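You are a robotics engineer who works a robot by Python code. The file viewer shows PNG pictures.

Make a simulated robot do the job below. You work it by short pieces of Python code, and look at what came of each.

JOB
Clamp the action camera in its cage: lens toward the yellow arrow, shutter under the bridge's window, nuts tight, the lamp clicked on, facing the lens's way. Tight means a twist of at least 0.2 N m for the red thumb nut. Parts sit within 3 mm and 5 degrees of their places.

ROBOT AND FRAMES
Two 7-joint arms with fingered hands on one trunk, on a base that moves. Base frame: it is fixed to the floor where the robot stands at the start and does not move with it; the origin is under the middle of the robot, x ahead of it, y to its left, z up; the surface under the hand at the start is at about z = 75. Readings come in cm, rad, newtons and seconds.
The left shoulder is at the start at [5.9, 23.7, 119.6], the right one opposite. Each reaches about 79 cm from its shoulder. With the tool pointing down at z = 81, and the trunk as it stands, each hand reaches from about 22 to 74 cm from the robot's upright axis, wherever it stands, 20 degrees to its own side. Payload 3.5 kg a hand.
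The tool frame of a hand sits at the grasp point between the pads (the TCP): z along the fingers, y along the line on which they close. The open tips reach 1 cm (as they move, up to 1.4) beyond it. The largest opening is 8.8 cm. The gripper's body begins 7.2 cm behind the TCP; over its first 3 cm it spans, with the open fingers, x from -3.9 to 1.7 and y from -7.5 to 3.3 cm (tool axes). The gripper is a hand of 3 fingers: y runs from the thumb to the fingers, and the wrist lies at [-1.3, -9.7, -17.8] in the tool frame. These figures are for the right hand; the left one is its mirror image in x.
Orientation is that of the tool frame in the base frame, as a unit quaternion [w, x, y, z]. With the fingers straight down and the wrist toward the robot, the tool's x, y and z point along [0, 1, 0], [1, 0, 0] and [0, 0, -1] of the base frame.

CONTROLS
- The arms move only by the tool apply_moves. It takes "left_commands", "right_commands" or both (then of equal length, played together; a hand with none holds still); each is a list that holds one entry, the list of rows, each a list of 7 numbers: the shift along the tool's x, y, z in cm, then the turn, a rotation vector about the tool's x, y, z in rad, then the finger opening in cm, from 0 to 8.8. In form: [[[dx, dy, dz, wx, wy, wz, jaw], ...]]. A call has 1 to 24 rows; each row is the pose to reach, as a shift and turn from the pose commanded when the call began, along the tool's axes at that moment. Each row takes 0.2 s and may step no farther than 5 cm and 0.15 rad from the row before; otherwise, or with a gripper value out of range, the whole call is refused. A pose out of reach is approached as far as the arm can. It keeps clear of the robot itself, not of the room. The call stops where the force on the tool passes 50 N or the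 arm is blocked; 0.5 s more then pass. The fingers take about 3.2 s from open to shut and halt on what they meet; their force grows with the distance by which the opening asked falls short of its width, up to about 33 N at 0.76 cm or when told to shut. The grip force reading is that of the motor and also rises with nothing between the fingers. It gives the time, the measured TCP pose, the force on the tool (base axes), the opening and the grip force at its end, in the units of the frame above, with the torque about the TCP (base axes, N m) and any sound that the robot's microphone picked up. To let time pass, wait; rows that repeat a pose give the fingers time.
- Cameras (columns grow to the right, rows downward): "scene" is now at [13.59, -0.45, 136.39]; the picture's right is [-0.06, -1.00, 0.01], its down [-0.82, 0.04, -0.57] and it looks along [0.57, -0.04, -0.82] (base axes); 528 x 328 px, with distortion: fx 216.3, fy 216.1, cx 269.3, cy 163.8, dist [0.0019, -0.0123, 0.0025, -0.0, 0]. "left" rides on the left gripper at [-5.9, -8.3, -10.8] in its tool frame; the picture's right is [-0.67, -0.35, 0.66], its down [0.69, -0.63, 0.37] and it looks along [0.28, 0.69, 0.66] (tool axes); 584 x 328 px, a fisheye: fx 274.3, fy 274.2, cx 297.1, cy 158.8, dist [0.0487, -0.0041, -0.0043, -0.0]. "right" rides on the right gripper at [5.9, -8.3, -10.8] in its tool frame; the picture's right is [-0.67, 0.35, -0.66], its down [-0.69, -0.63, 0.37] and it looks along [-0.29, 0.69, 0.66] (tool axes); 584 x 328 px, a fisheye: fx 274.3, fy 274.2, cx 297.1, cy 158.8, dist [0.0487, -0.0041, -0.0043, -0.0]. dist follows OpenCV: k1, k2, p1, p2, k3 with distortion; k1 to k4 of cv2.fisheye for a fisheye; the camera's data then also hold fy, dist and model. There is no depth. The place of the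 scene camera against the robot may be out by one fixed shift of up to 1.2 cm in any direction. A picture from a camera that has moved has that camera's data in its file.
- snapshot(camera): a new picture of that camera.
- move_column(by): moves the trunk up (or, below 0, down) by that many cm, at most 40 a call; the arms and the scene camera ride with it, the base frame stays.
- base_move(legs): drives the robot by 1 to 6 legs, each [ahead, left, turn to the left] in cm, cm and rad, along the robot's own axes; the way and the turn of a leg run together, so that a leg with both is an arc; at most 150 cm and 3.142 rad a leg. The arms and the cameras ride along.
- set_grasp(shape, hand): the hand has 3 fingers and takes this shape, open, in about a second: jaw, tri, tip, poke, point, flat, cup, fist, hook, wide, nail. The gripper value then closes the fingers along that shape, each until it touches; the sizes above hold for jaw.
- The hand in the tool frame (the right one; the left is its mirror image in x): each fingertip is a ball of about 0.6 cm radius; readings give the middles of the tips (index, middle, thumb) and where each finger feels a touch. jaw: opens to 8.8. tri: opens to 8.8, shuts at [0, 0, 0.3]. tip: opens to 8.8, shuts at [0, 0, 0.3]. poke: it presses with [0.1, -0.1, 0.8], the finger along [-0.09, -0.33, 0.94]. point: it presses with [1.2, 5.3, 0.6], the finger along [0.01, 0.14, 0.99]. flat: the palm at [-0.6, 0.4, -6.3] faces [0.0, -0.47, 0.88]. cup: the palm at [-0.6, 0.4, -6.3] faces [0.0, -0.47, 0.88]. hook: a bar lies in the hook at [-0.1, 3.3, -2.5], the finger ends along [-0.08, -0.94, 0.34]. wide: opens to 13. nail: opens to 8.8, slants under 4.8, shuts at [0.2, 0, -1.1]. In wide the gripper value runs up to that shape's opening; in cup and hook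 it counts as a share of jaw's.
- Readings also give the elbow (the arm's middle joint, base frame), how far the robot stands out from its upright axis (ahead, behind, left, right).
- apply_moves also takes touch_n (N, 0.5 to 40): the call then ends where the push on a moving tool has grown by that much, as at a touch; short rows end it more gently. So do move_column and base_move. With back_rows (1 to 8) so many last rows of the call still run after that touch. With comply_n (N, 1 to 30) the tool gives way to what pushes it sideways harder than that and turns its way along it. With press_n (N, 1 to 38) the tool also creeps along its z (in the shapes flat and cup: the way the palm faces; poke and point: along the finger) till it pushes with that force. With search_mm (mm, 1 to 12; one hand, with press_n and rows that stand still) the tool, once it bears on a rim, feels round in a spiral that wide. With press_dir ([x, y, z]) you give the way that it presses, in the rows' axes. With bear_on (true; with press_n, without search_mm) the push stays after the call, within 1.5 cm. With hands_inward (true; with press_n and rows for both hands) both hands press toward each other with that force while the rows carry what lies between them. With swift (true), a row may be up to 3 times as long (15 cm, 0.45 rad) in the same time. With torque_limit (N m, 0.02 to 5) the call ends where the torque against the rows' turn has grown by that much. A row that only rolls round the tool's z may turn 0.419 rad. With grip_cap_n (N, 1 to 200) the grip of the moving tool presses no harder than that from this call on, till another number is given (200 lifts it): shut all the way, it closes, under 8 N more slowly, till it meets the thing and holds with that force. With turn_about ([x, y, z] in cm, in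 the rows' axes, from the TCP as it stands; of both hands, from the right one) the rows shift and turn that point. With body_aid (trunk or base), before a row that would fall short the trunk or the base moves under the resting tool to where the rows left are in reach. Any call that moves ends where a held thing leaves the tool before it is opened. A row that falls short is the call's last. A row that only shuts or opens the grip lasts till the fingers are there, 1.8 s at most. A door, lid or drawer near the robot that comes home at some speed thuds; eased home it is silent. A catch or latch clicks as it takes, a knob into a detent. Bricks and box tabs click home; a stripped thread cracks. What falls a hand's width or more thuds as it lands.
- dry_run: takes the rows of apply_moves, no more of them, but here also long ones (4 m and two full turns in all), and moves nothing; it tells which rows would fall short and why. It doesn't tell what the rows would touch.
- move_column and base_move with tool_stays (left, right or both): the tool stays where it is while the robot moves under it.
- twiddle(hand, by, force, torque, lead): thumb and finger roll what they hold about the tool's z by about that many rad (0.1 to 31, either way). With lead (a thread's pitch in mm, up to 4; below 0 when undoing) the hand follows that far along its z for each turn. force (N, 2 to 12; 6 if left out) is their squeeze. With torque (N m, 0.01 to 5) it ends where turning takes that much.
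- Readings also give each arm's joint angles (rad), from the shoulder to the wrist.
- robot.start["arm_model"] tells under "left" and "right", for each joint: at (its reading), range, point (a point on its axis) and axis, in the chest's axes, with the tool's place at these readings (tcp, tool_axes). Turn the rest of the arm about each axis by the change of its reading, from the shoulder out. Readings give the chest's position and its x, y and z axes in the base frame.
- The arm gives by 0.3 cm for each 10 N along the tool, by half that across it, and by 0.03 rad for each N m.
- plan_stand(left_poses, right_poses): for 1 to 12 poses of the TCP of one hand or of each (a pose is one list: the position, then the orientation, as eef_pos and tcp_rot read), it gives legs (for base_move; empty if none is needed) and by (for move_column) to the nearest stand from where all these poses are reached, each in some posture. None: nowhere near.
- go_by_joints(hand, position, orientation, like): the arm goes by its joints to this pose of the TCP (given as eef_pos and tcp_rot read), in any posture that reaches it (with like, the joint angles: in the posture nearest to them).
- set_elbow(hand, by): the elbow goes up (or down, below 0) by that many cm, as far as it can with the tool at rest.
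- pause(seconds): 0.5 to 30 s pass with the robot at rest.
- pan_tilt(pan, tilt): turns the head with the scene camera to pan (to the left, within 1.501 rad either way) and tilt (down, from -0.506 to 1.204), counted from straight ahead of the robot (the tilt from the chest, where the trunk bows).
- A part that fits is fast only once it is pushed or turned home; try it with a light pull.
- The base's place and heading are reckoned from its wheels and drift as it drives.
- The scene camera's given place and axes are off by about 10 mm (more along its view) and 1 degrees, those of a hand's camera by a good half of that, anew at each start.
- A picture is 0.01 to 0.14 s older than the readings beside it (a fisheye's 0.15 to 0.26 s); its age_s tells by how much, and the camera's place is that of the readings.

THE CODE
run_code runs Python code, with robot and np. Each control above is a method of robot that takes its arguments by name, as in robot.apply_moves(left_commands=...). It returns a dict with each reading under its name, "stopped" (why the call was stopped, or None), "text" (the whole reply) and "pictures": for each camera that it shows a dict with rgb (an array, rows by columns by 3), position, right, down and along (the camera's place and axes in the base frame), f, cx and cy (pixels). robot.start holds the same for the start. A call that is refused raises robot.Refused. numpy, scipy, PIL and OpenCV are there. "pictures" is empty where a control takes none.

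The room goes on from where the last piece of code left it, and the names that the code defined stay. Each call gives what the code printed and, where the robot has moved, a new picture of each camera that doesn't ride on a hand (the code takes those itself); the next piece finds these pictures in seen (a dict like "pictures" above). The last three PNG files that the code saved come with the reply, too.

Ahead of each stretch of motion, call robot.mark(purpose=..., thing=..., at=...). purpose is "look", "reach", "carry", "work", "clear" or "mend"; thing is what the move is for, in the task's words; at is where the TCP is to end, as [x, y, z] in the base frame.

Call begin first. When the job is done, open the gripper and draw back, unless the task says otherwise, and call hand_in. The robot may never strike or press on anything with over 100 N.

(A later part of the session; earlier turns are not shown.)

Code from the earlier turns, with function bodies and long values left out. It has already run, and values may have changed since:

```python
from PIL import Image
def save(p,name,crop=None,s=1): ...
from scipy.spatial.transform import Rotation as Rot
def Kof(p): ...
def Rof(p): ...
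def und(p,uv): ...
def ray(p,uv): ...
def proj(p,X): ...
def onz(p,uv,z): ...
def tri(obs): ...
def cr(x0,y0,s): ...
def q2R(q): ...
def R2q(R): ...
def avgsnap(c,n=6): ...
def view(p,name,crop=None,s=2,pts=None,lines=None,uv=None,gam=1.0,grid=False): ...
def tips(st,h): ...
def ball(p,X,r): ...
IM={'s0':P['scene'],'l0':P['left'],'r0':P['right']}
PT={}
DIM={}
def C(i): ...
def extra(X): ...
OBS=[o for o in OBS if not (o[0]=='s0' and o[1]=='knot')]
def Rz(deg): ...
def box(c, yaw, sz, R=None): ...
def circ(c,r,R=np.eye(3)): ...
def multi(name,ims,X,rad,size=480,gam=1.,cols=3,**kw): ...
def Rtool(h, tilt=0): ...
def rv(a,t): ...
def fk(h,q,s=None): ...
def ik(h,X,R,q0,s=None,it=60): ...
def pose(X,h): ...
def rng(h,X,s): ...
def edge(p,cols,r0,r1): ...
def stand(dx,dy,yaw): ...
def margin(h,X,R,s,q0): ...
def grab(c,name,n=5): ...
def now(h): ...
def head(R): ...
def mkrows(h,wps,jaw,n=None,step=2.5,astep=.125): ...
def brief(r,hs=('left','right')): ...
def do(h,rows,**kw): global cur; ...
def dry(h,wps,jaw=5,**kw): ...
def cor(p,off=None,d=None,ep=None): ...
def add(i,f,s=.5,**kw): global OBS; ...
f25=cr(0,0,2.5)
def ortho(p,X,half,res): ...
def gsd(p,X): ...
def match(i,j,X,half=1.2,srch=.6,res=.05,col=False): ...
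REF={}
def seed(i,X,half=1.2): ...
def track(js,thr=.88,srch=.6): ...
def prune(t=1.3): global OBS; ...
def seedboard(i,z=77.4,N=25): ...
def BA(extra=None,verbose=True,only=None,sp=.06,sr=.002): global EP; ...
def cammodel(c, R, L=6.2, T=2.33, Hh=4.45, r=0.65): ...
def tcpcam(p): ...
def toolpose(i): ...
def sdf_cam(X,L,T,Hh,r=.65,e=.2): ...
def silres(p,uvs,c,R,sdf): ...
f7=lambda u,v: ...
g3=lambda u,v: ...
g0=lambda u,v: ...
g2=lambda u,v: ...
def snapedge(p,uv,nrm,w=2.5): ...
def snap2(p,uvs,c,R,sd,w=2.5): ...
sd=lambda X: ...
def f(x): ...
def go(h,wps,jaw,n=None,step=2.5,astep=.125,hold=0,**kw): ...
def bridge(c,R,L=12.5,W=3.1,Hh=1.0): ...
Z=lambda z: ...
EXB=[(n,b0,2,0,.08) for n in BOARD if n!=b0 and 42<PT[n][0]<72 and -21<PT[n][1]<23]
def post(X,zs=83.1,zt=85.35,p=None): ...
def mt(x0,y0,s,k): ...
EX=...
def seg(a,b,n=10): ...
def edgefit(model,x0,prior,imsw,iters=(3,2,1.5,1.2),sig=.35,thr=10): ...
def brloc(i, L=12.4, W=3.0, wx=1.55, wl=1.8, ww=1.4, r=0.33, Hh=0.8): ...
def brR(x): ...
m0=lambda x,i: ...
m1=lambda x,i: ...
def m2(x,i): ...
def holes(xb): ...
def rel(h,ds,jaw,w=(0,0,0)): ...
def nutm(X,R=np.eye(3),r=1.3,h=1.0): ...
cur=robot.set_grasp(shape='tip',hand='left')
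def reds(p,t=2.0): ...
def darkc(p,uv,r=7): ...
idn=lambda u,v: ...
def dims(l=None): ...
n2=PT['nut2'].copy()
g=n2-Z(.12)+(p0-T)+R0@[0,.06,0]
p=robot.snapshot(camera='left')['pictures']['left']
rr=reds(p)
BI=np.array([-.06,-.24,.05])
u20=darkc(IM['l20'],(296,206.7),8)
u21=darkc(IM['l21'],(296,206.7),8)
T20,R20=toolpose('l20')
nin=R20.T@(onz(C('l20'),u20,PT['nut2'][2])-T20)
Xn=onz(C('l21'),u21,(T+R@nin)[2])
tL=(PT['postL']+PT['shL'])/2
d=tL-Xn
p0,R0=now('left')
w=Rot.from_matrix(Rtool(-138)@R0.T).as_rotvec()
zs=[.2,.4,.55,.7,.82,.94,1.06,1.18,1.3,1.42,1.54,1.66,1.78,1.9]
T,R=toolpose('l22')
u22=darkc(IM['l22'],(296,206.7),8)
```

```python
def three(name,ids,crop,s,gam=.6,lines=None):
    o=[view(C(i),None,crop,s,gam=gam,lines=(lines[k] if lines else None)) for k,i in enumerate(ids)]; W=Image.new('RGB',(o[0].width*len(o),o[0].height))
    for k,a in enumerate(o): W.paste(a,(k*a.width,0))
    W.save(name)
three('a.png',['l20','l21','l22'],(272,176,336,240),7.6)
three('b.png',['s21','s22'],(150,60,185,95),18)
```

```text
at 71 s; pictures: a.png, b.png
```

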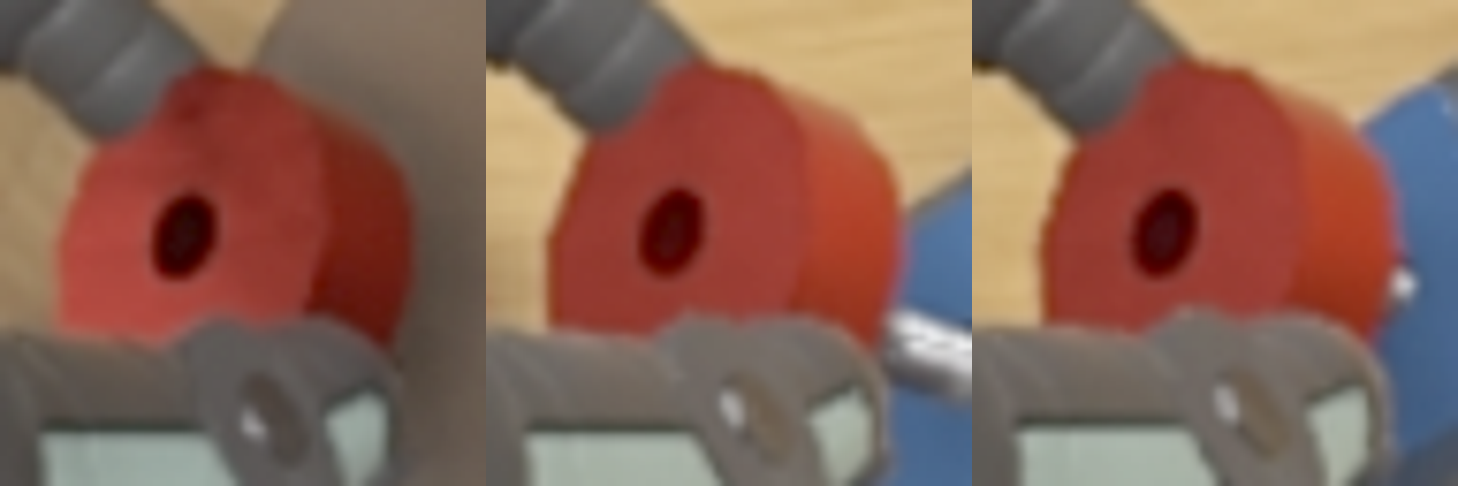

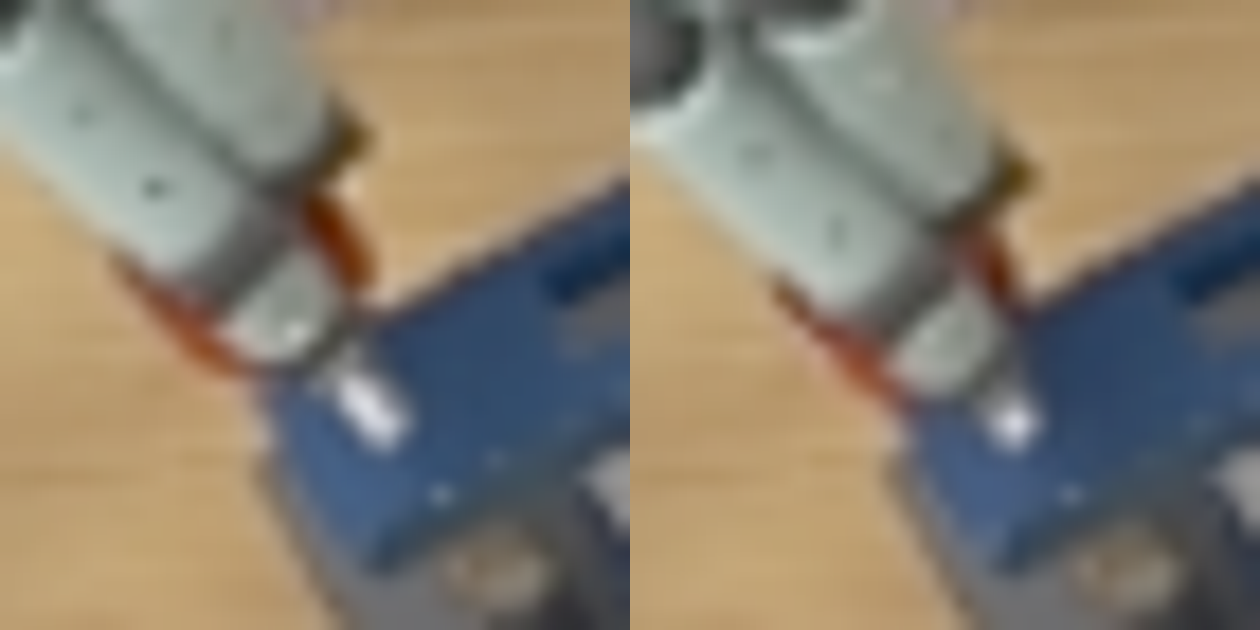

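```python
robot.mark(purpose='work',thing='red thumb nut on the left stud',at=list(tL+Z(.1)))
do('left',rel('left',[[-.06,-.035,0],[-.11,-.06,0]]+[[-.11,-.06,0]]*3,0.),press_n=3)
do('left',[[0,0,0,0,0,.125*k,0.] for k in range(1,9)]+[[0,0,0,0,0,1.,0.]]*2,press_n=3,torque_limit=.15)
grab('left','l23');grab('scene','s23'); track(['l23','s23']); BA(EX+EXB,False)
T,R=toolpose('l23'); u=darkc(IM['l23'],(296,206.7),8); print(T,u,onz(C('l23'),u,(T+R@nin)[2]))
view(C('l23'),'l.png',(220,90,440,300),5,lines=nutm(np.r_[tL[:2],(T+R@nin)[2]],r=1.25),gam=.7)
view(C('s23'),'s.png',(130,35,260,120),10,lines=nutm(np.r_[tL[:2],(T+R@nin)[2]],r=1.25),gam=.7)
```

```text
time: 71.8
left_eef_pos: [53.27, 14.94, 86.63]
left_tcp_rot: [-0.004, 0.914, -0.407, 0.001]
left_ft_force: [0.1, -0.8, 2.5]
left_mean force: [0.05, 0.2, 2.56]
left_ft_torque: [0.01, 0.01, 0.02]
left_opening: 1.97
left_finger_force: 9.9
left_shape: tip
left_fingertips: [[-0.05, 1.4, 0.22], [0.76, -0.25, -4.99], [-0.07, -1.7, 0.17]]
left_touch: [[-0.05, 1.12, 0.32], -, [-0.04, -1.25, 0.27]]
left_joint angles: [0.997, 1.243, -0.916, 1.775, 2.609, -1.82, -1.068]
left_elbow: [39.74, 39.44, 107.86]
left joints allow a turn about the tool's z of: [3.142, -2.967]
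chest position: [12.64, -6.66, 112.53]
left heading -138.01 z [ 0.005  0.006 -1.   ]
time: 74.1
left_eef_pos: [53.53, 15.11, 85.88]
left_tcp_rot: [0.001, -0.604, 0.797, 0.001]
left_ft_force: [0.9, -0.2, 0.6]
left_mean force: [-0.34, 0.18, -0.24]
left_ft_torque: [-0.02, -0.01, -0.01]
left_opening: 1.87
left_finger_force: 10.1
left_shape: tip
left_fingertips: [[-0.05, 1.49, 0.29], [0.76, -0.25, -4.99], [-0.05, -1.67, 0.31]]
left_touch: [[-0.14, 1.14, 0.33], -, [0.03, -1.31, 0.3]]
left_joint angles: [1.227, 1.051, -1.157, 1.723, 2.798, -2.457, -1.391]
left_elbow: [44.82, 33.81, 108.16]
left joints allow a turn about the tool's z of: [2.094, -4.014]
chest position: [12.67, -6.69, 112.53]
left heading 164.31 z [ 0.     0.003 -1.   ]
l23 4; s23 28; 
scene [ 0.221  0.215  1.832 -0.009 -0.002 -0.   ] +- [0.11  0.102 0.101 0.002 0.002 0.002]
left [ 0.042  0.09  -0.014 -0.004  0.005  0.002] +- [0.058 0.041 0.06  0.002 0.001 0.001]
right [ 0.563  0.181  0.441  0.012  0.005 -0.007] +- [0.079 0.076 0.091 0.002 0.002 0.002]
EP [ 0.041  0.052 -0.001] chi2 588.3 n 2392 pts 128 it 8
[53.45  15.204 85.908] [296.948 207.778] [53.416 15.148 86.042]
at 74 s; pictures: scene, l.png, s.png
```

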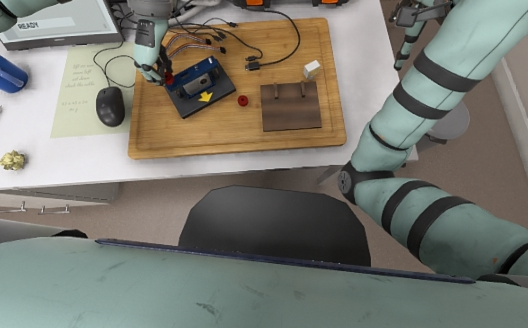

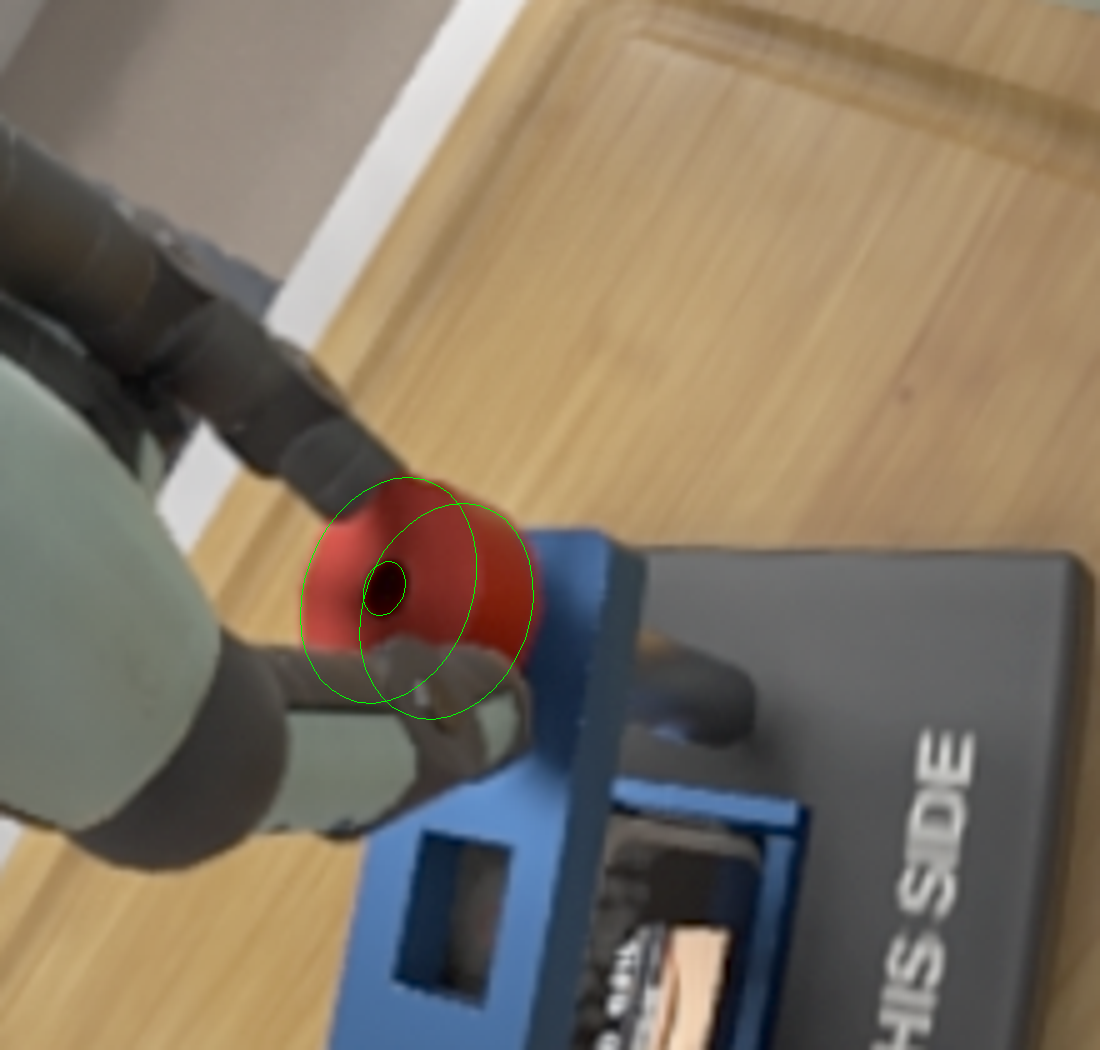

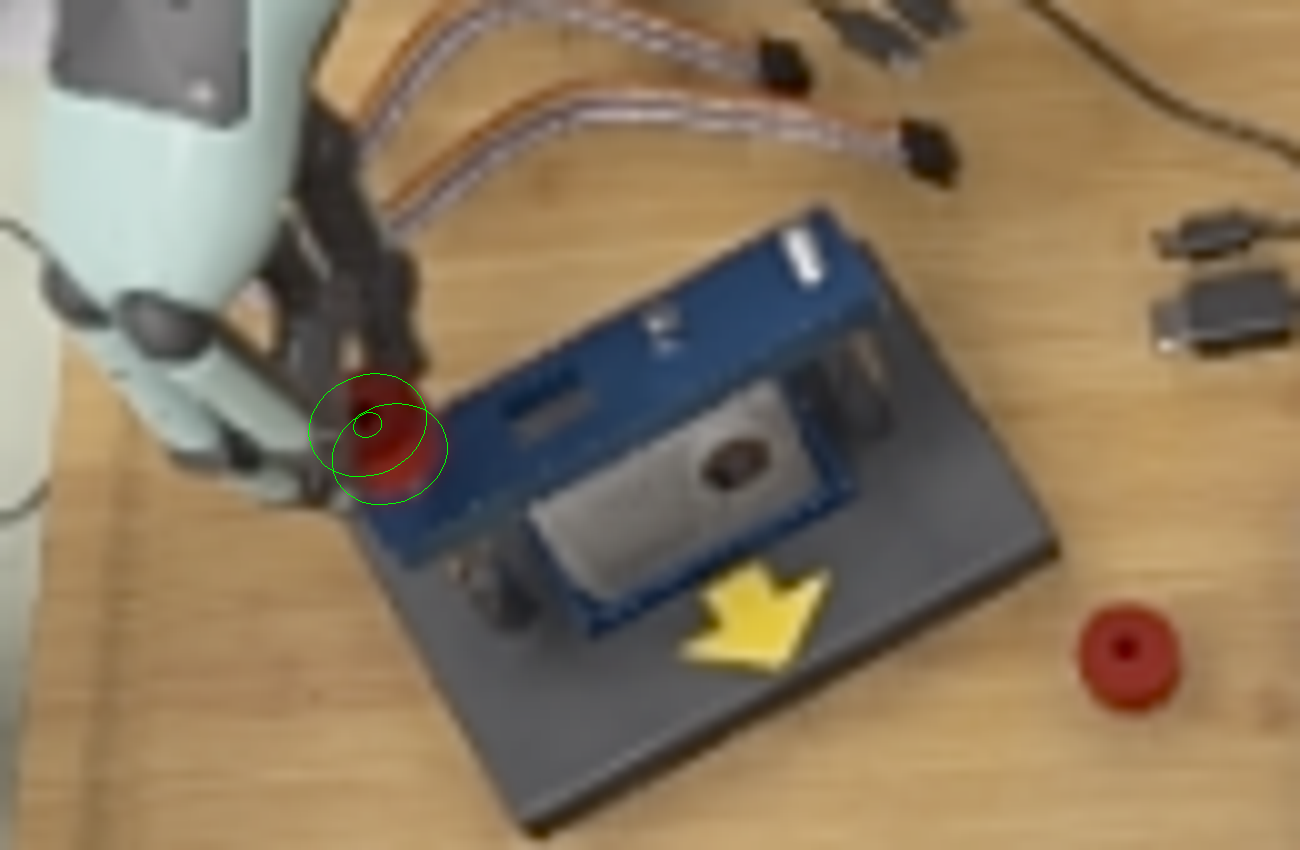

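```python
do('left',[[0,0,0,0,0,0,0.]]*5,press_n=3)
def nutlook(n):
    global T,R
    grab('left','l'+n);grab('scene','s'+n); track(['l'+n,'s'+n]); BA(EX+EXB,False)
    T,R=toolpose('l'+n); p=C('l'+n)
    zz=np.linspace(85,87.2,111); cand=proj(p,np.c_[np.full(111,tS[0]),np.full(111,tS[1]),zz])
    u=darkc(p,proj(p,np.r_[tS[:2],T[2]+.13])[0],9); u=darkc(p,u,8); k=np.linalg.norm(cand-u,axis=1).argmin(); print('TCP',T,'hole px',u,'nut top z',zz[k].round(2),'off px',np.linalg.norm(cand[k]-u).round(1),'axis in tool',R.T@(np.r_[tS[:2],zz[k]]-T))
    view(p,'l.png',(220,90,440,300),5,lines=nutm(np.r_[tS[:2],zz[k]],r=1.25),gam=.7)
    view(C('s'+n),'s.png',(130,35,260,120),8,gam=.7)
tS=tL; nutlook('24')
```

```text
time: 75.6
left_eef_pos: [53.3, 14.94, 85.6]
left_tcp_rot: [0.001, -0.606, 0.795, 0.0]
left_ft_force: [0.1, -0.5, 3.1]
left_mean force: [-0.43, -0.16, 1.49]
left_ft_torque: [0.01, 0.01, -0.03]
left_opening: 1.91
left_finger_force: 9.8
left_shape: tip
left_fingertips: [[-0.05, 1.49, 0.29], [0.76, -0.25, -4.99], [0.03, -1.65, 0.25]]
left_touch: [[-0.18, 1.05, 0.31], -, [0.03, -1.27, 0.1]]
left_joint angles: [1.22, 1.047, -1.154, 1.719, 2.789, -2.454, -1.393]
left_elbow: [45.0, 33.79, 108.02]
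left joints allow a turn about the tool's z of: [2.094, -4.014]
chest position: [12.65, -6.71, 112.54]
left heading 164.63 z [ 0.002  0.001 -1.   ]
l24 6; s24 29; 
scene [ 0.211  0.203  1.826 -0.01  -0.002  0.   ] +- [0.109 0.101 0.101 0.002 0.002 0.002]
left [ 0.036  0.09  -0.01  -0.004  0.005  0.002] +- [0.058 0.041 0.06  0.002 0.001 0.001]
right [ 0.559  0.176  0.439  0.012  0.005 -0.007] +- [0.079 0.076 0.091 0.002 0.002 0.002]
EP [ 0.05   0.054 -0.001] chi2 604.9 n 2462 pts 128 it 9
TCP [53.433 15.204 85.628] hole px [295.829 207.181] nut top z 85.82 off px 0.1 axis in tool [ 0.074  0.05  -0.192]
at 76 s; pictures: scene, l.png, s.png
```

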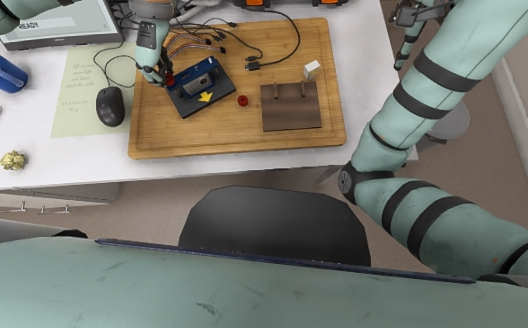

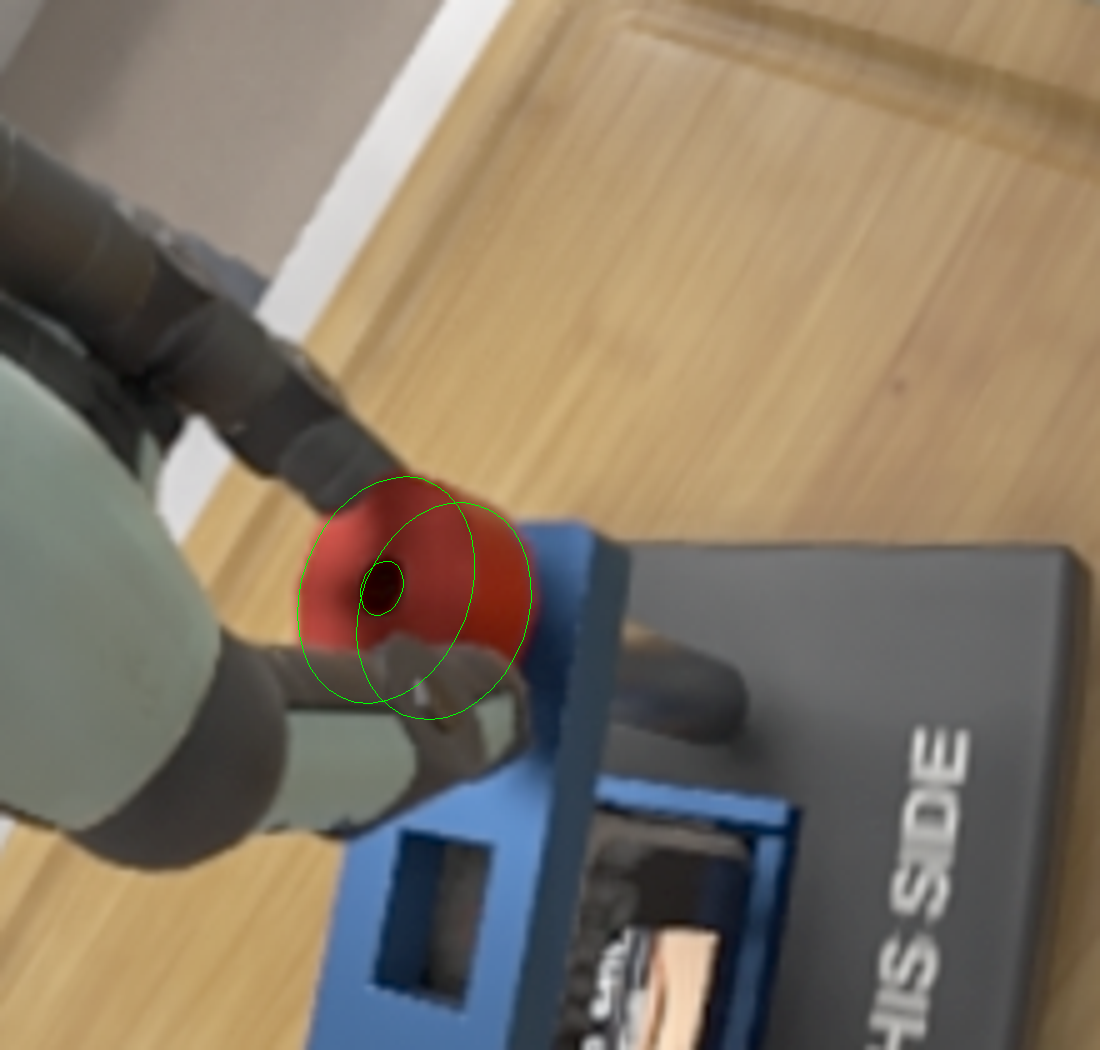

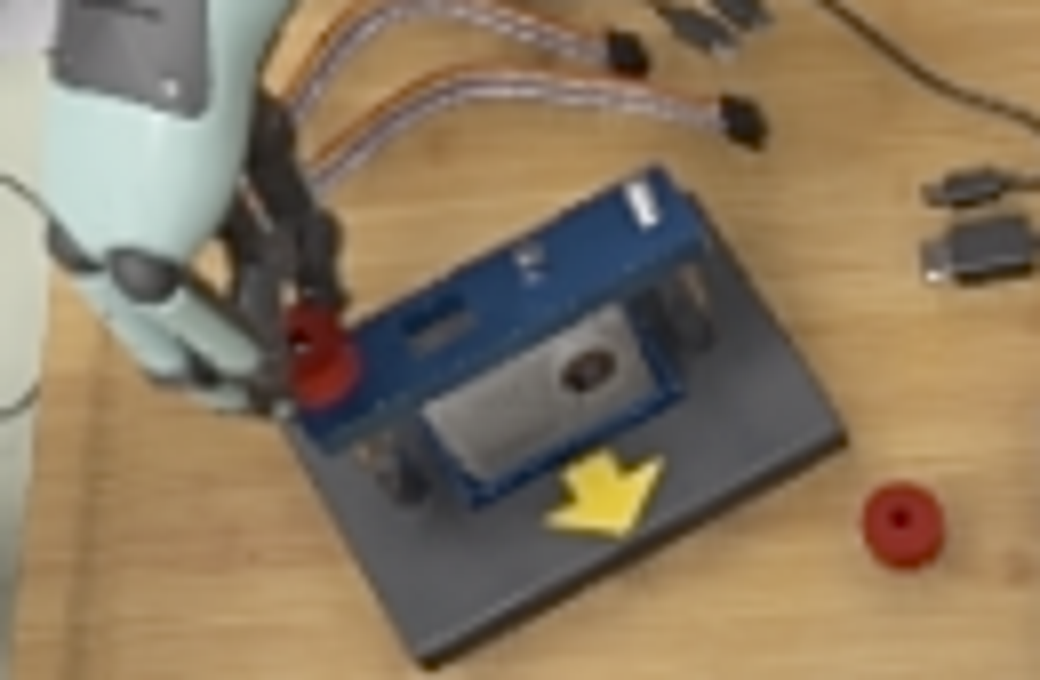

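```python
cur=robot.twiddle(hand='left',by=20,force=6,torque=.04,lead=1.0); brief(cur,('left',))
nutlook('25')
```

```text
time: 132.9
left_eef_pos: [53.34, 14.98, 85.24]
left_tcp_rot: [0.001, -0.606, 0.795, 0.0]
left_ft_force: [1.0, -0.3, -0.2]
left_ft_torque: [0.05, -0.03, 0.01]
left_opening: 2.31
left_finger_force: 0.1
left_shape: tip
left_fingertips: [[-0.87, 1.65, 0.46], [0.68, -0.24, -4.33], [0.82, -1.77, 0.27]]
left_joint angles: [1.211, 1.044, -1.152, 1.716, 2.779, -2.452, -1.396]
left_elbow: [44.62, 33.99, 107.98]
chest position: [12.69, -6.69, 112.53]
fingers rolled: 18.972
strokes: 29
stopped: the twist at the wrist rose to the torque asked for
left heading 164.63 z [ 0.002  0.001 -1.   ]
l25 4; s25 29; 
scene [ 0.209  0.203  1.827 -0.01  -0.002  0.   ] +- [0.108 0.1   0.1   0.002 0.002 0.002]
left [ 0.036  0.087 -0.01  -0.004  0.005  0.002] +- [0.058 0.04  0.06  0.002 0.001 0.001]
right [ 0.559  0.175  0.441  0.012  0.005 -0.007] +- [0.079 0.076 0.091 0.002 0.002 0.002]
EP [ 0.05   0.052 -0.001] chi2 618.5 n 2528 pts 128 it 9
TCP [53.451 15.252 85.275] hole px [296.205 207.857] nut top z 85.4 off px 0.3 axis in tool [ 0.125  0.054 -0.125]
at 133 s; pictures: scene, l.png, s.png
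```

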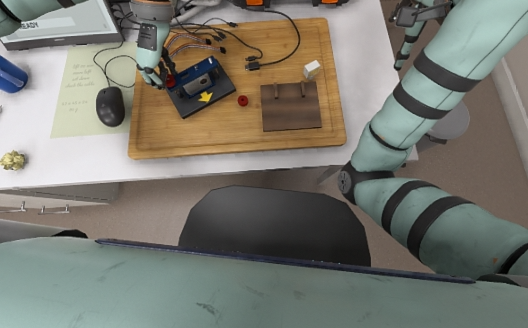

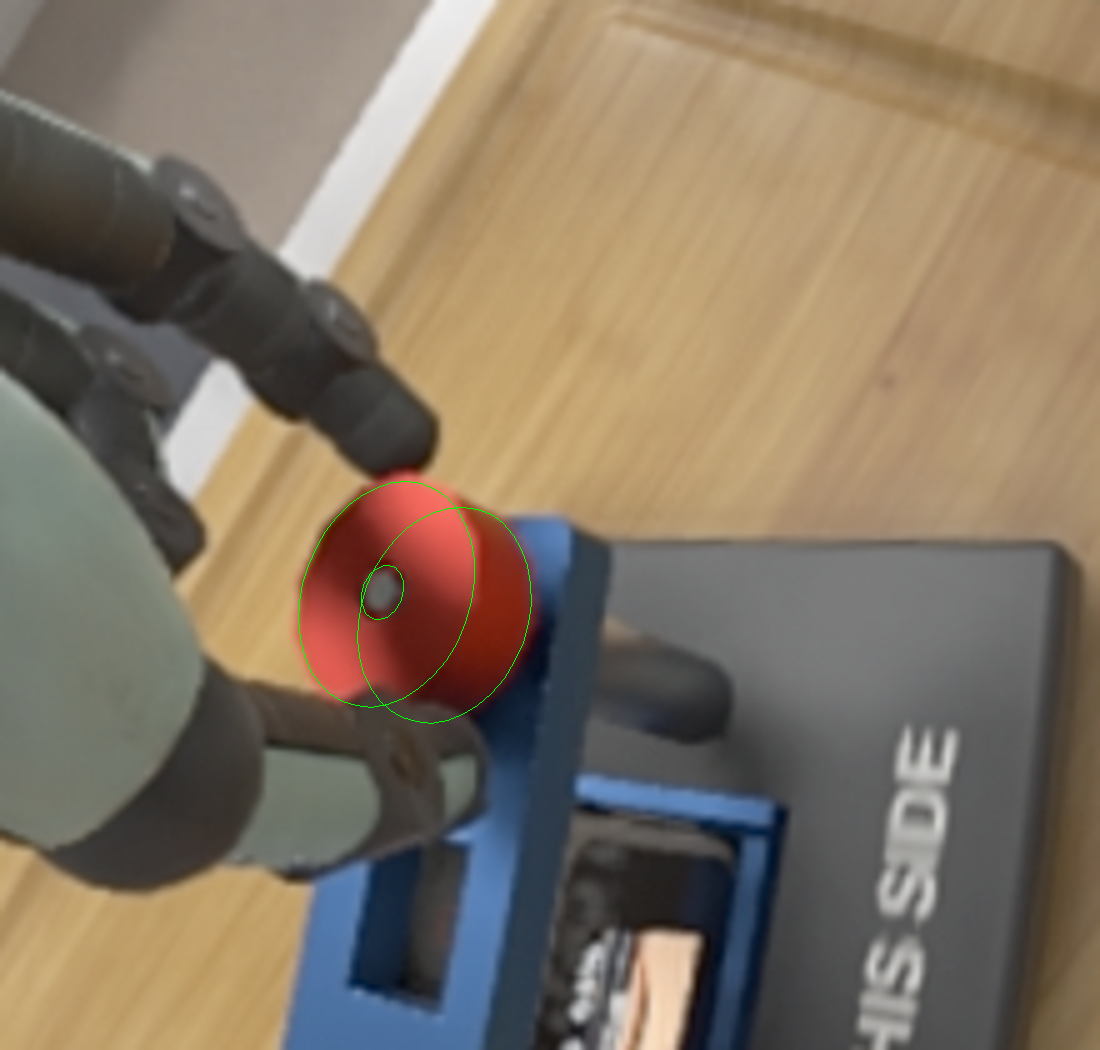

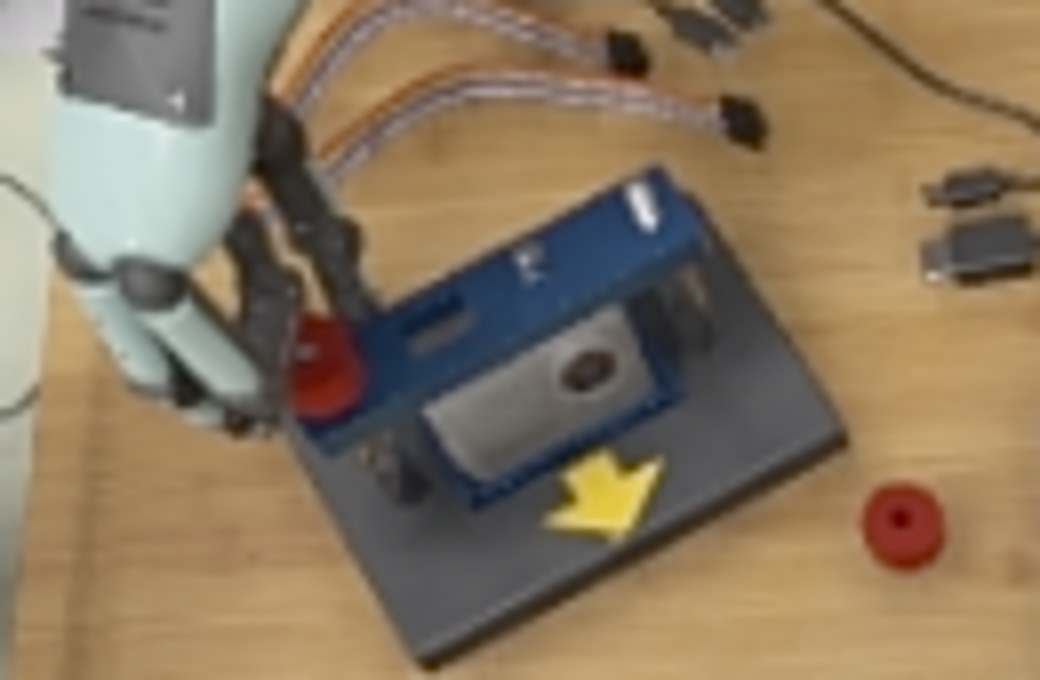

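```python
def m3(x,i):
    L,W,Hh=12.4,2.8,.86
    cs=[seg([-5.7,-W/2,0],[1.5,-W/2,0],14),seg([-2.5,W/2,-Hh],[2.2,W/2,-Hh],10),seg([-L/2,-1.1,0],[-L/2,-.2,0],4)]
    return [c@brR(x).T+x[:3] for c in cs]
for i in ['s21','s24','s25']:
    x_,e=edgefit(m3,np.r_[56.0,10.9,84.1,122,0,0],[.01,.01,.3,.05,.001,.1],{i:C(i)})
three('b.png',['s21','s24','s25'],(155,48,235,112),6,gam=.7)
```

```text
fit [ 56.     10.901  84.127 122.001   0.      0.002] 
  sd [0.01  0.01  0.03  0.05  0.001 0.01 ] rms 0.12153233955691636
fit [ 55.999  10.902  84.129 122.002   0.      0.001] 
  sd [0.01  0.01  0.029 0.05  0.001 0.011] rms 0.12920081628683308
fit [ 56.     10.902  84.116 122.002   0.      0.   ] 
  sd [0.01  0.01  0.03  0.05  0.001 0.011] rms 0.1282942496438896
at 133 s; pictures: b.png
```

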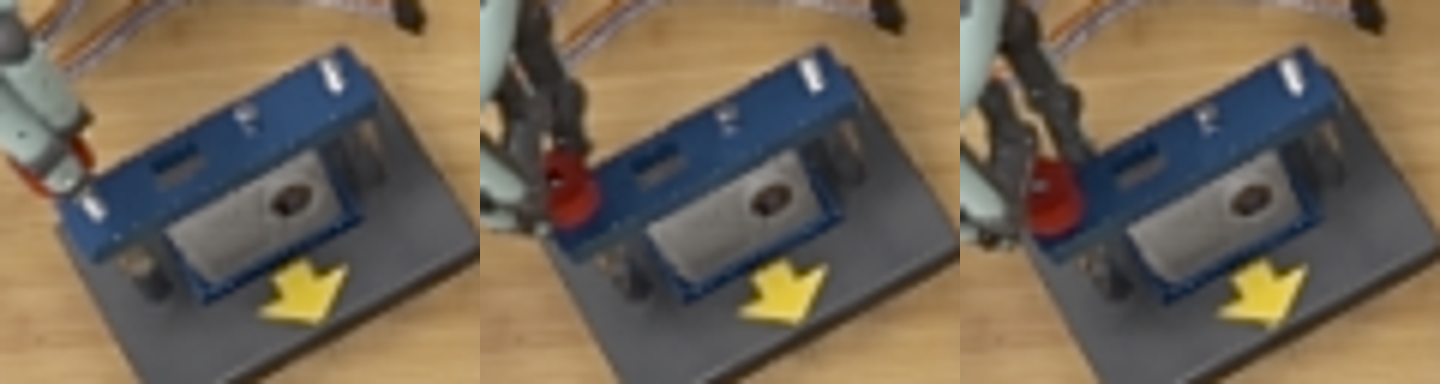

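```python
cur=robot.twiddle(hand='left',by=6,force=10,torque=.28,lead=1.0); brief(cur,('left',))
nutlook('26')
```

```text
time: 170.4
left_eef_pos: [53.29, 14.04, 86.2]
left_tcp_rot: [0.001, 0.827, -0.563, -0.001]
left_ft_force: [-1.4, -1.3, 1.4]
left_mean force: [-2.77, -2.72, 0.28]
left_ft_torque: [-0.01, 0.04, 0.03]
left_opening: 0.01
left_finger_force: 10.2
left_shape: tip
left_fingertips: [[-0.16, 0.63, 0.36], [0.73, -0.11, -4.89], [-0.08, -0.07, 0.14]]
left_joint angles: [1.321, 1.203, -1.335, 1.717, 2.712, -1.845, -1.377]
left_elbow: [43.09, 36.54, 112.31]
chest position: [12.64, -6.73, 112.52]
fingers rolled: 4.485
strokes: 9
stopped: the grip shut on nothing
left heading -158.49 z [-0.003 -0.001 -1.   ]
l26 4; s26 26; 
scene [ 0.206  0.201  1.832 -0.01  -0.001  0.   ] +- [0.108 0.1   0.1   0.002 0.002 0.002]
left [ 0.036  0.086 -0.01  -0.004  0.005  0.002] +- [0.058 0.04  0.06  0.001 0.001 0.001]
right [ 0.559  0.176  0.444  0.012  0.005 -0.007] +- [0.079 0.076 0.091 0.002 0.002 0.002]
EP [ 0.049  0.055 -0.001] chi2 651.4 n 2588 pts 128 it 10
TCP [53.539 14.281 86.135] hole px [303.931 200.363] nut top z 86.66 off px 3.6 axis in tool [-0.869 -0.155 -0.525]
at 170 s; pictures: scene, l.png, s.png
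```

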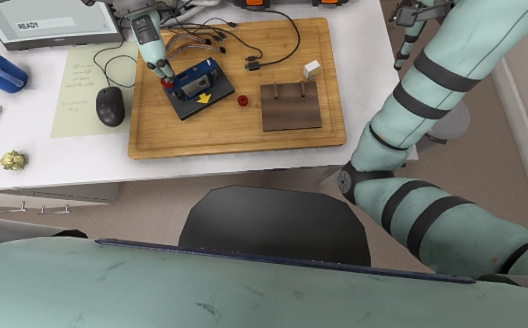

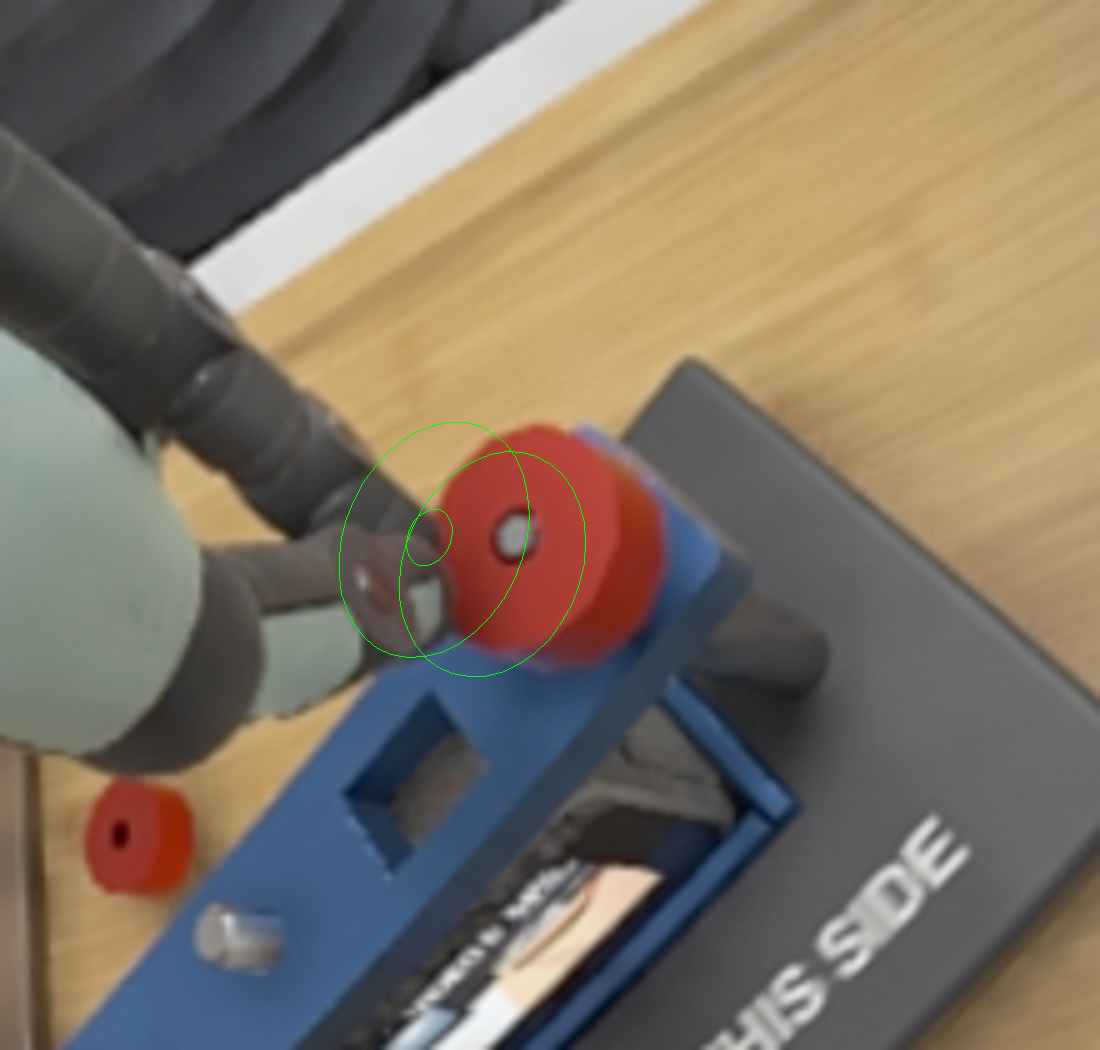

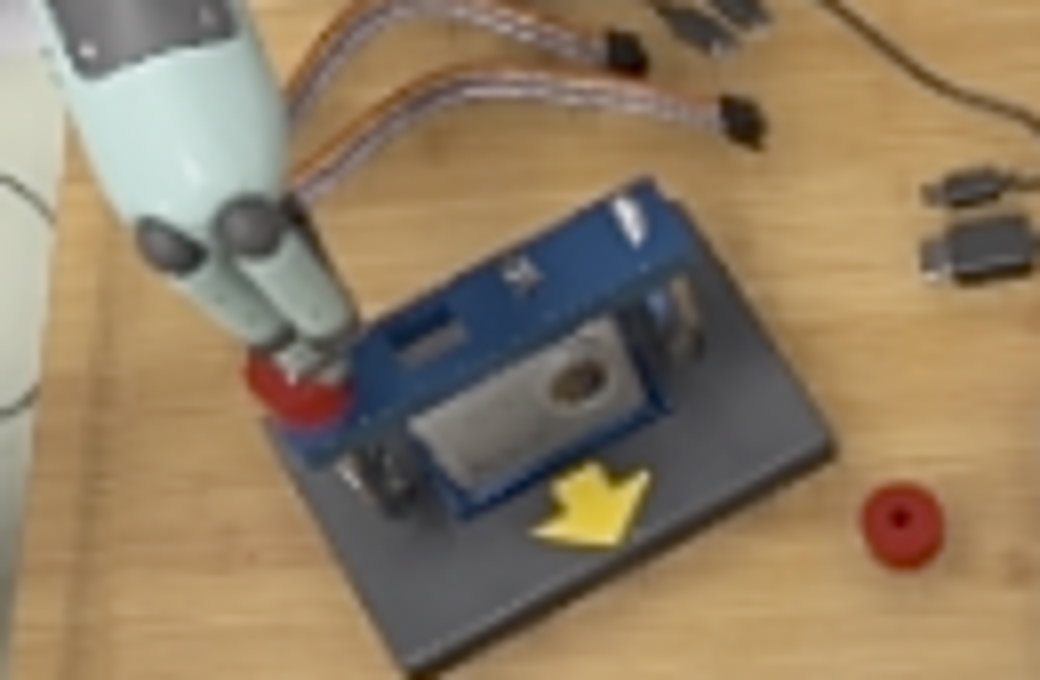

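```python
CAGE=[n for n in REF if abs(PT[n][2]-78.55)<.35 and np.linalg.norm(PT[n][:2]-[56,10.9])<6.5]; print(CAGE)
OBS=[o for o in OBS if not(o[0] in('l26','s26') and o[1] in CAGE)]
CREF={n:REF[n] for n in CAGE}
_track=track
def track(js,thr=.88,srch=.6):
    global OBS
    _track(js,thr,srch); OBS=[o for o in OBS if not(o[0] in js and o[1] in CAGE)]
BA(EX+EXB,False); prune(1.)
n1=onz(C('s26'),darkc(IM['s26'],(242,99.4),3),78.45); print(n1,onz(C('l26'),cr(220,90,5)(120,835),78.45),tri([(C('s26'),darkc(IM['s26'],(242,99.4),3)),(C('l26'),np.array(cr(220,90,5)(120,835)))]))
p0,R0=now('left')
robot.mark(purpose='reach',thing='second red thumb nut',at=list(n1))
rows=mkrows('left',[(p0+Z(2),R0),([52.3,7,88],-150),(np.r_[n1[:2]+BI[:2],82.2],-140)],4.7); rows[0][6]=0.; 
do('left',rows+[rows[-1]]*3)
grab('left','l27');grab('scene','s27'); print(reds(IM['s27']))
view(cor(IM['l27']),'l.png',None,2.5,lines=nutm(n1),gam=.8)
view(IM['s27'],'s.png',(130,30,290,130),8,gam=.7)
```

```text
['_100', '_101', '_102', '_103', '_122', '_123', '_124', '_125']
scene [ 0.202  0.203  1.829 -0.01  -0.001  0.   ] +- [0.108 0.1   0.1   0.002 0.002 0.002]
left [ 0.036  0.087 -0.008 -0.004  0.005  0.002] +- [0.058 0.04  0.06  0.001 0.001 0.001]
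right [ 0.558  0.176  0.442  0.012  0.005 -0.007] +- [0.079 0.076 0.091 0.002 0.002 0.002]
EP [ 0.05   0.054 -0.001] chi2 634.6 n 2582 pts 128 it 9
pruned 4
[52.408  0.114 78.45 ] [52.456  0.106 78.45 ] (array([52.437,  0.107, 78.435]), [array([ 0. , -0.1]), array([ 0.1, -0.1])])
time: 172.9
left_eef_pos: [52.38, 0.05, 82.33]
left_tcp_rot: [-0.001, 0.906, -0.423, -0.001]
left_ft_force: [-0.4, 0.6, -1.1]
left_mean force: [0.07, -0.25, -0.49]
left_ft_torque: [0.0, 0.0, -0.02]
left_opening: 4.58
left_finger_force: 0.0
left_shape: tip
left_fingertips: [[0.02, 2.88, 0.29], [0.67, -0.3, -3.89], [0.03, -3.05, 0.27]]
left_joint angles: [1.318, 0.911, -1.346, 1.705, 2.435, -1.414, -1.061]
left_elbow: [47.49, 29.46, 107.72]
left joints allow a turn about the tool's z of: [3.316, -2.793]
chest position: [12.69, -6.71, 112.49]
left heading -140.05 z [-0.001  0.003 -1.   ]
[([252.0, 5.0], 15), ([328.0, 3.0], 10), ([336.0, 2.0], 2), ([262.0, 4.0], 2), ([167.0, 82.0], 111), ([242.0, 101.0], 71)]
at 173 s; pictures: scene, l.png, s.png
```

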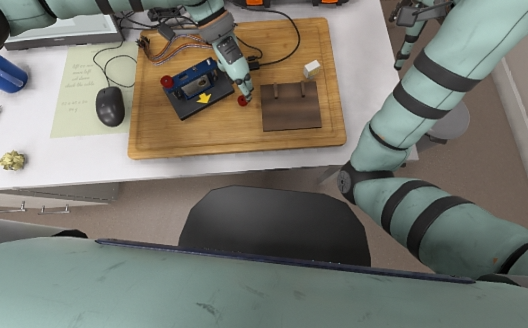

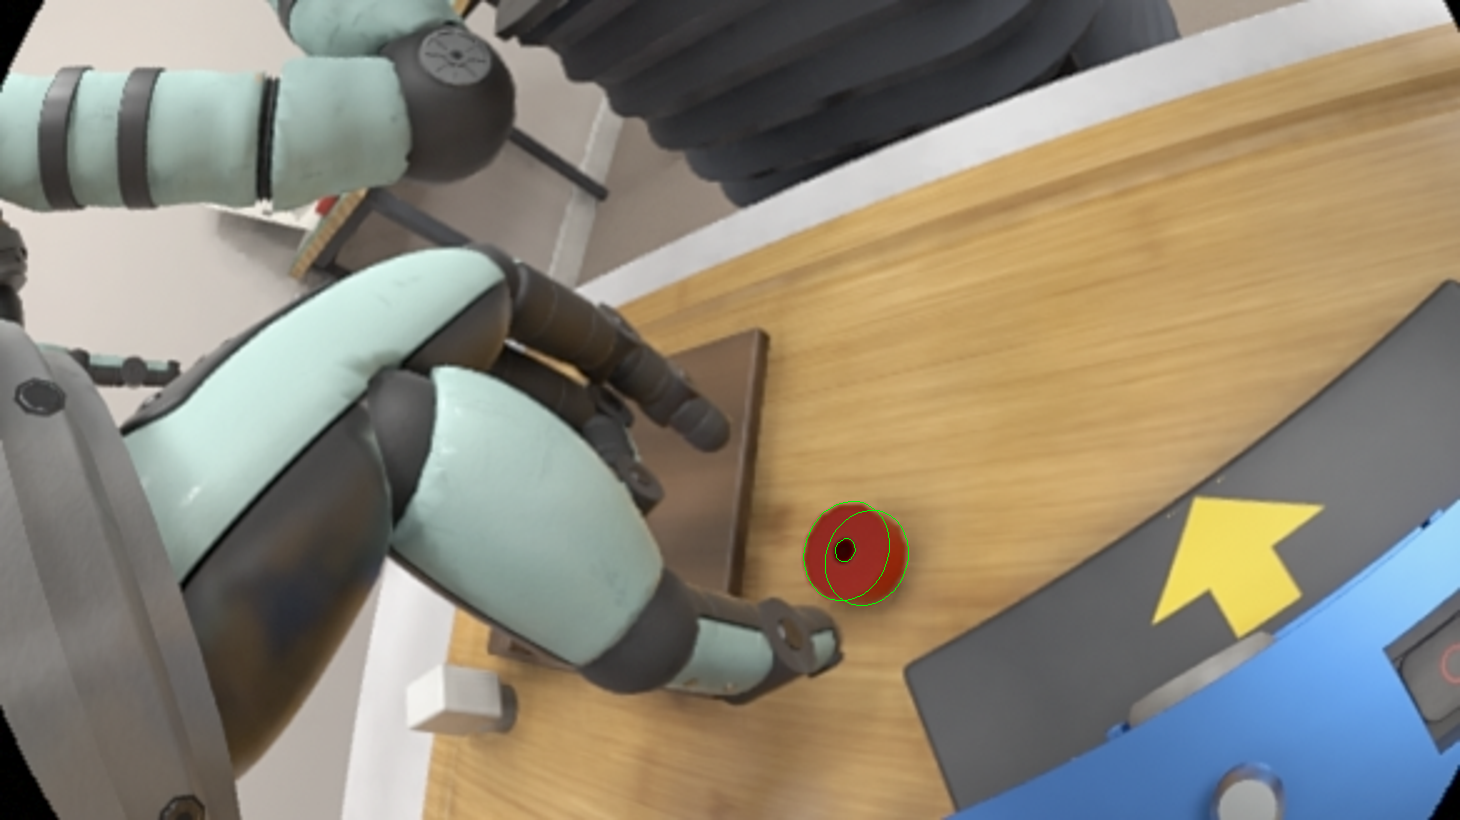

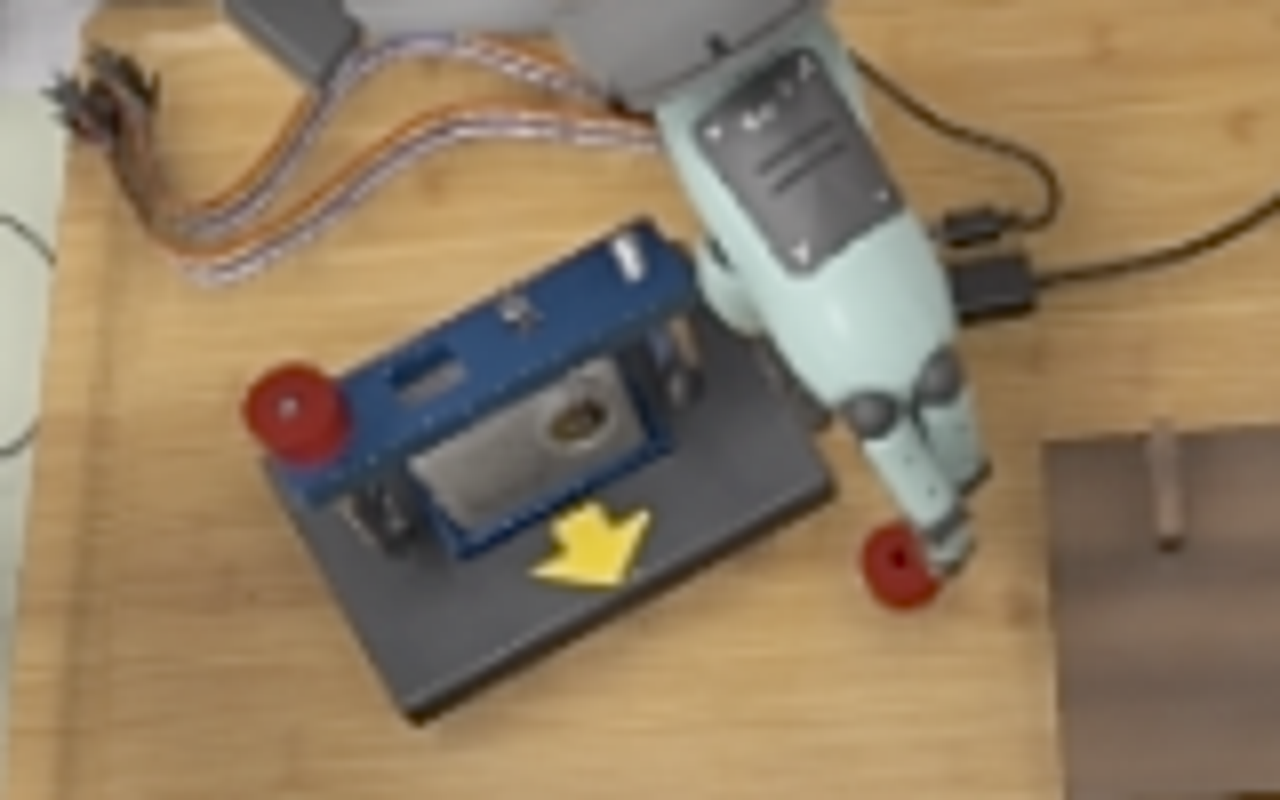

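```python
add('s26',idn,.3,nutB=darkc(IM['s26'],(242,99.4),3)); add('s25',idn,.3,nutB=darkc(IM['s25'],(242,99.4),3)); add('l26',idn,.3,nutB=darkc(IM['l26'],cr(220,90,5)(120,835),5)); add('l27',idn,.3,nutB=darkc(IM['l27'],f25(845,550)))
track(['l27','s27']); BA(EX+EXB,only=['nutB']); n1=PT['nutB'].copy()
T,R=toolpose('l27'); p0,R0=now('left'); print(p0-T)
g=n1-Z(.22)+(p0-T)-Rtool(-168)@[.06,.05,0]
go('left',[(g+Z(1.6),-168),(g,-168)],4.1,step=1.,touch_n=4)
p=robot.snapshot(camera='left')['pictures']['left']; p['cam']='left'; rr=reds(p); print(rr,proj(cor(p),n1-Z(.5)))
if not cur['stopped'] and rr and np.linalg.norm(np.array(max(rr,key=lambda a:a[1])[0])-proj(cor(p),n1-Z(.5))[0])<12:
    do('left',[[0,0,0,0,0,0,0.],[0,0,0,0,0,0,0.]],grip_cap_n=10)
grab('left','l28');grab('scene','s28')
view(cor(IM['l28']),'l.png',None,2.5,lines=nutm(n1),gam=.7)
```

```text
l27 2; s27 26; 
scene [ 0.197  0.198  1.821 -0.01  -0.001  0.   ] +- [0.107 0.098 0.1   0.002 0.002 0.001]
left [ 0.038  0.088 -0.008 -0.004  0.005  0.002] +- [0.057 0.04  0.059 0.001 0.001 0.001]
right [ 0.557  0.179  0.442  0.012  0.005 -0.007] +- [0.079 0.075 0.091 0.002 0.002 0.002]
EP [ 0.048  0.043 -0.001] chi2 628.2 n 2634 pts 129 it 8
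nutB [52.404  0.119 78.468] sd [0.04 0.05 0.1 ] err s26:0.1 s25:0.1 l26:0.1 l27:0.1
[-0.137 -0.092  0.135]
time: 175.2
left_eef_pos: [52.29, -0.22, 78.18]
left_tcp_rot: [-0.001, 0.777, -0.629, 0.001]
left_ft_force: [0.6, 0.7, 0.3]
left_ft_torque: [0.04, 0.0, -0.01]
left_opening: 4.14
left_finger_force: 0.1
left_shape: tip
left_fingertips: [[-0.04, 2.59, 0.24], [0.69, -0.26, -4.01], [-0.05, -2.73, 0.3]]
left_joint angles: [1.316, 0.719, -1.391, 1.496, 2.506, -1.747, -1.354]
left_elbow: [48.88, 24.69, 105.39]
left joints allow a turn about the tool's z of: [2.618, -3.316]
chest position: [12.71, -6.7, 112.62]
left heading -167.98 z [ 0.003  0.    -1.   ]
[([303.0, 208.0], 1744)] [[301.468 206.79 ]]
time: 177.1
left_eef_pos: [52.3, -0.21, 78.19]
left_tcp_rot: [-0.002, 0.777, -0.629, 0.001]
left_ft_force: [0.4, 0.4, -0.1]
left_mean force: [0.04, -0.08, 0.26]
left_ft_torque: [-0.01, -0.01, -0.02]
left_opening: 2.17
left_finger_force: 9.5
left_shape: tip
left_fingertips: [[-0.15, 1.63, 0.3], [0.72, -0.33, -4.63], [-0.08, -1.64, 0.09]]
left_touch: [[-0.03, 1.27, 0.31], -, [-0.05, -1.17, 0.26]]
left_joint angles: [1.316, 0.719, -1.391, 1.496, 2.506, -1.747, -1.354]
left_elbow: [48.88, 24.69, 105.39]
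left joints allow a turn about the tool's z of: [2.618, -3.316]
chest position: [12.71, -6.69, 112.62]
left heading -167.98 z [ 0.004  0.002 -1.   ]
at 177 s; pictures: scene, l.png
```

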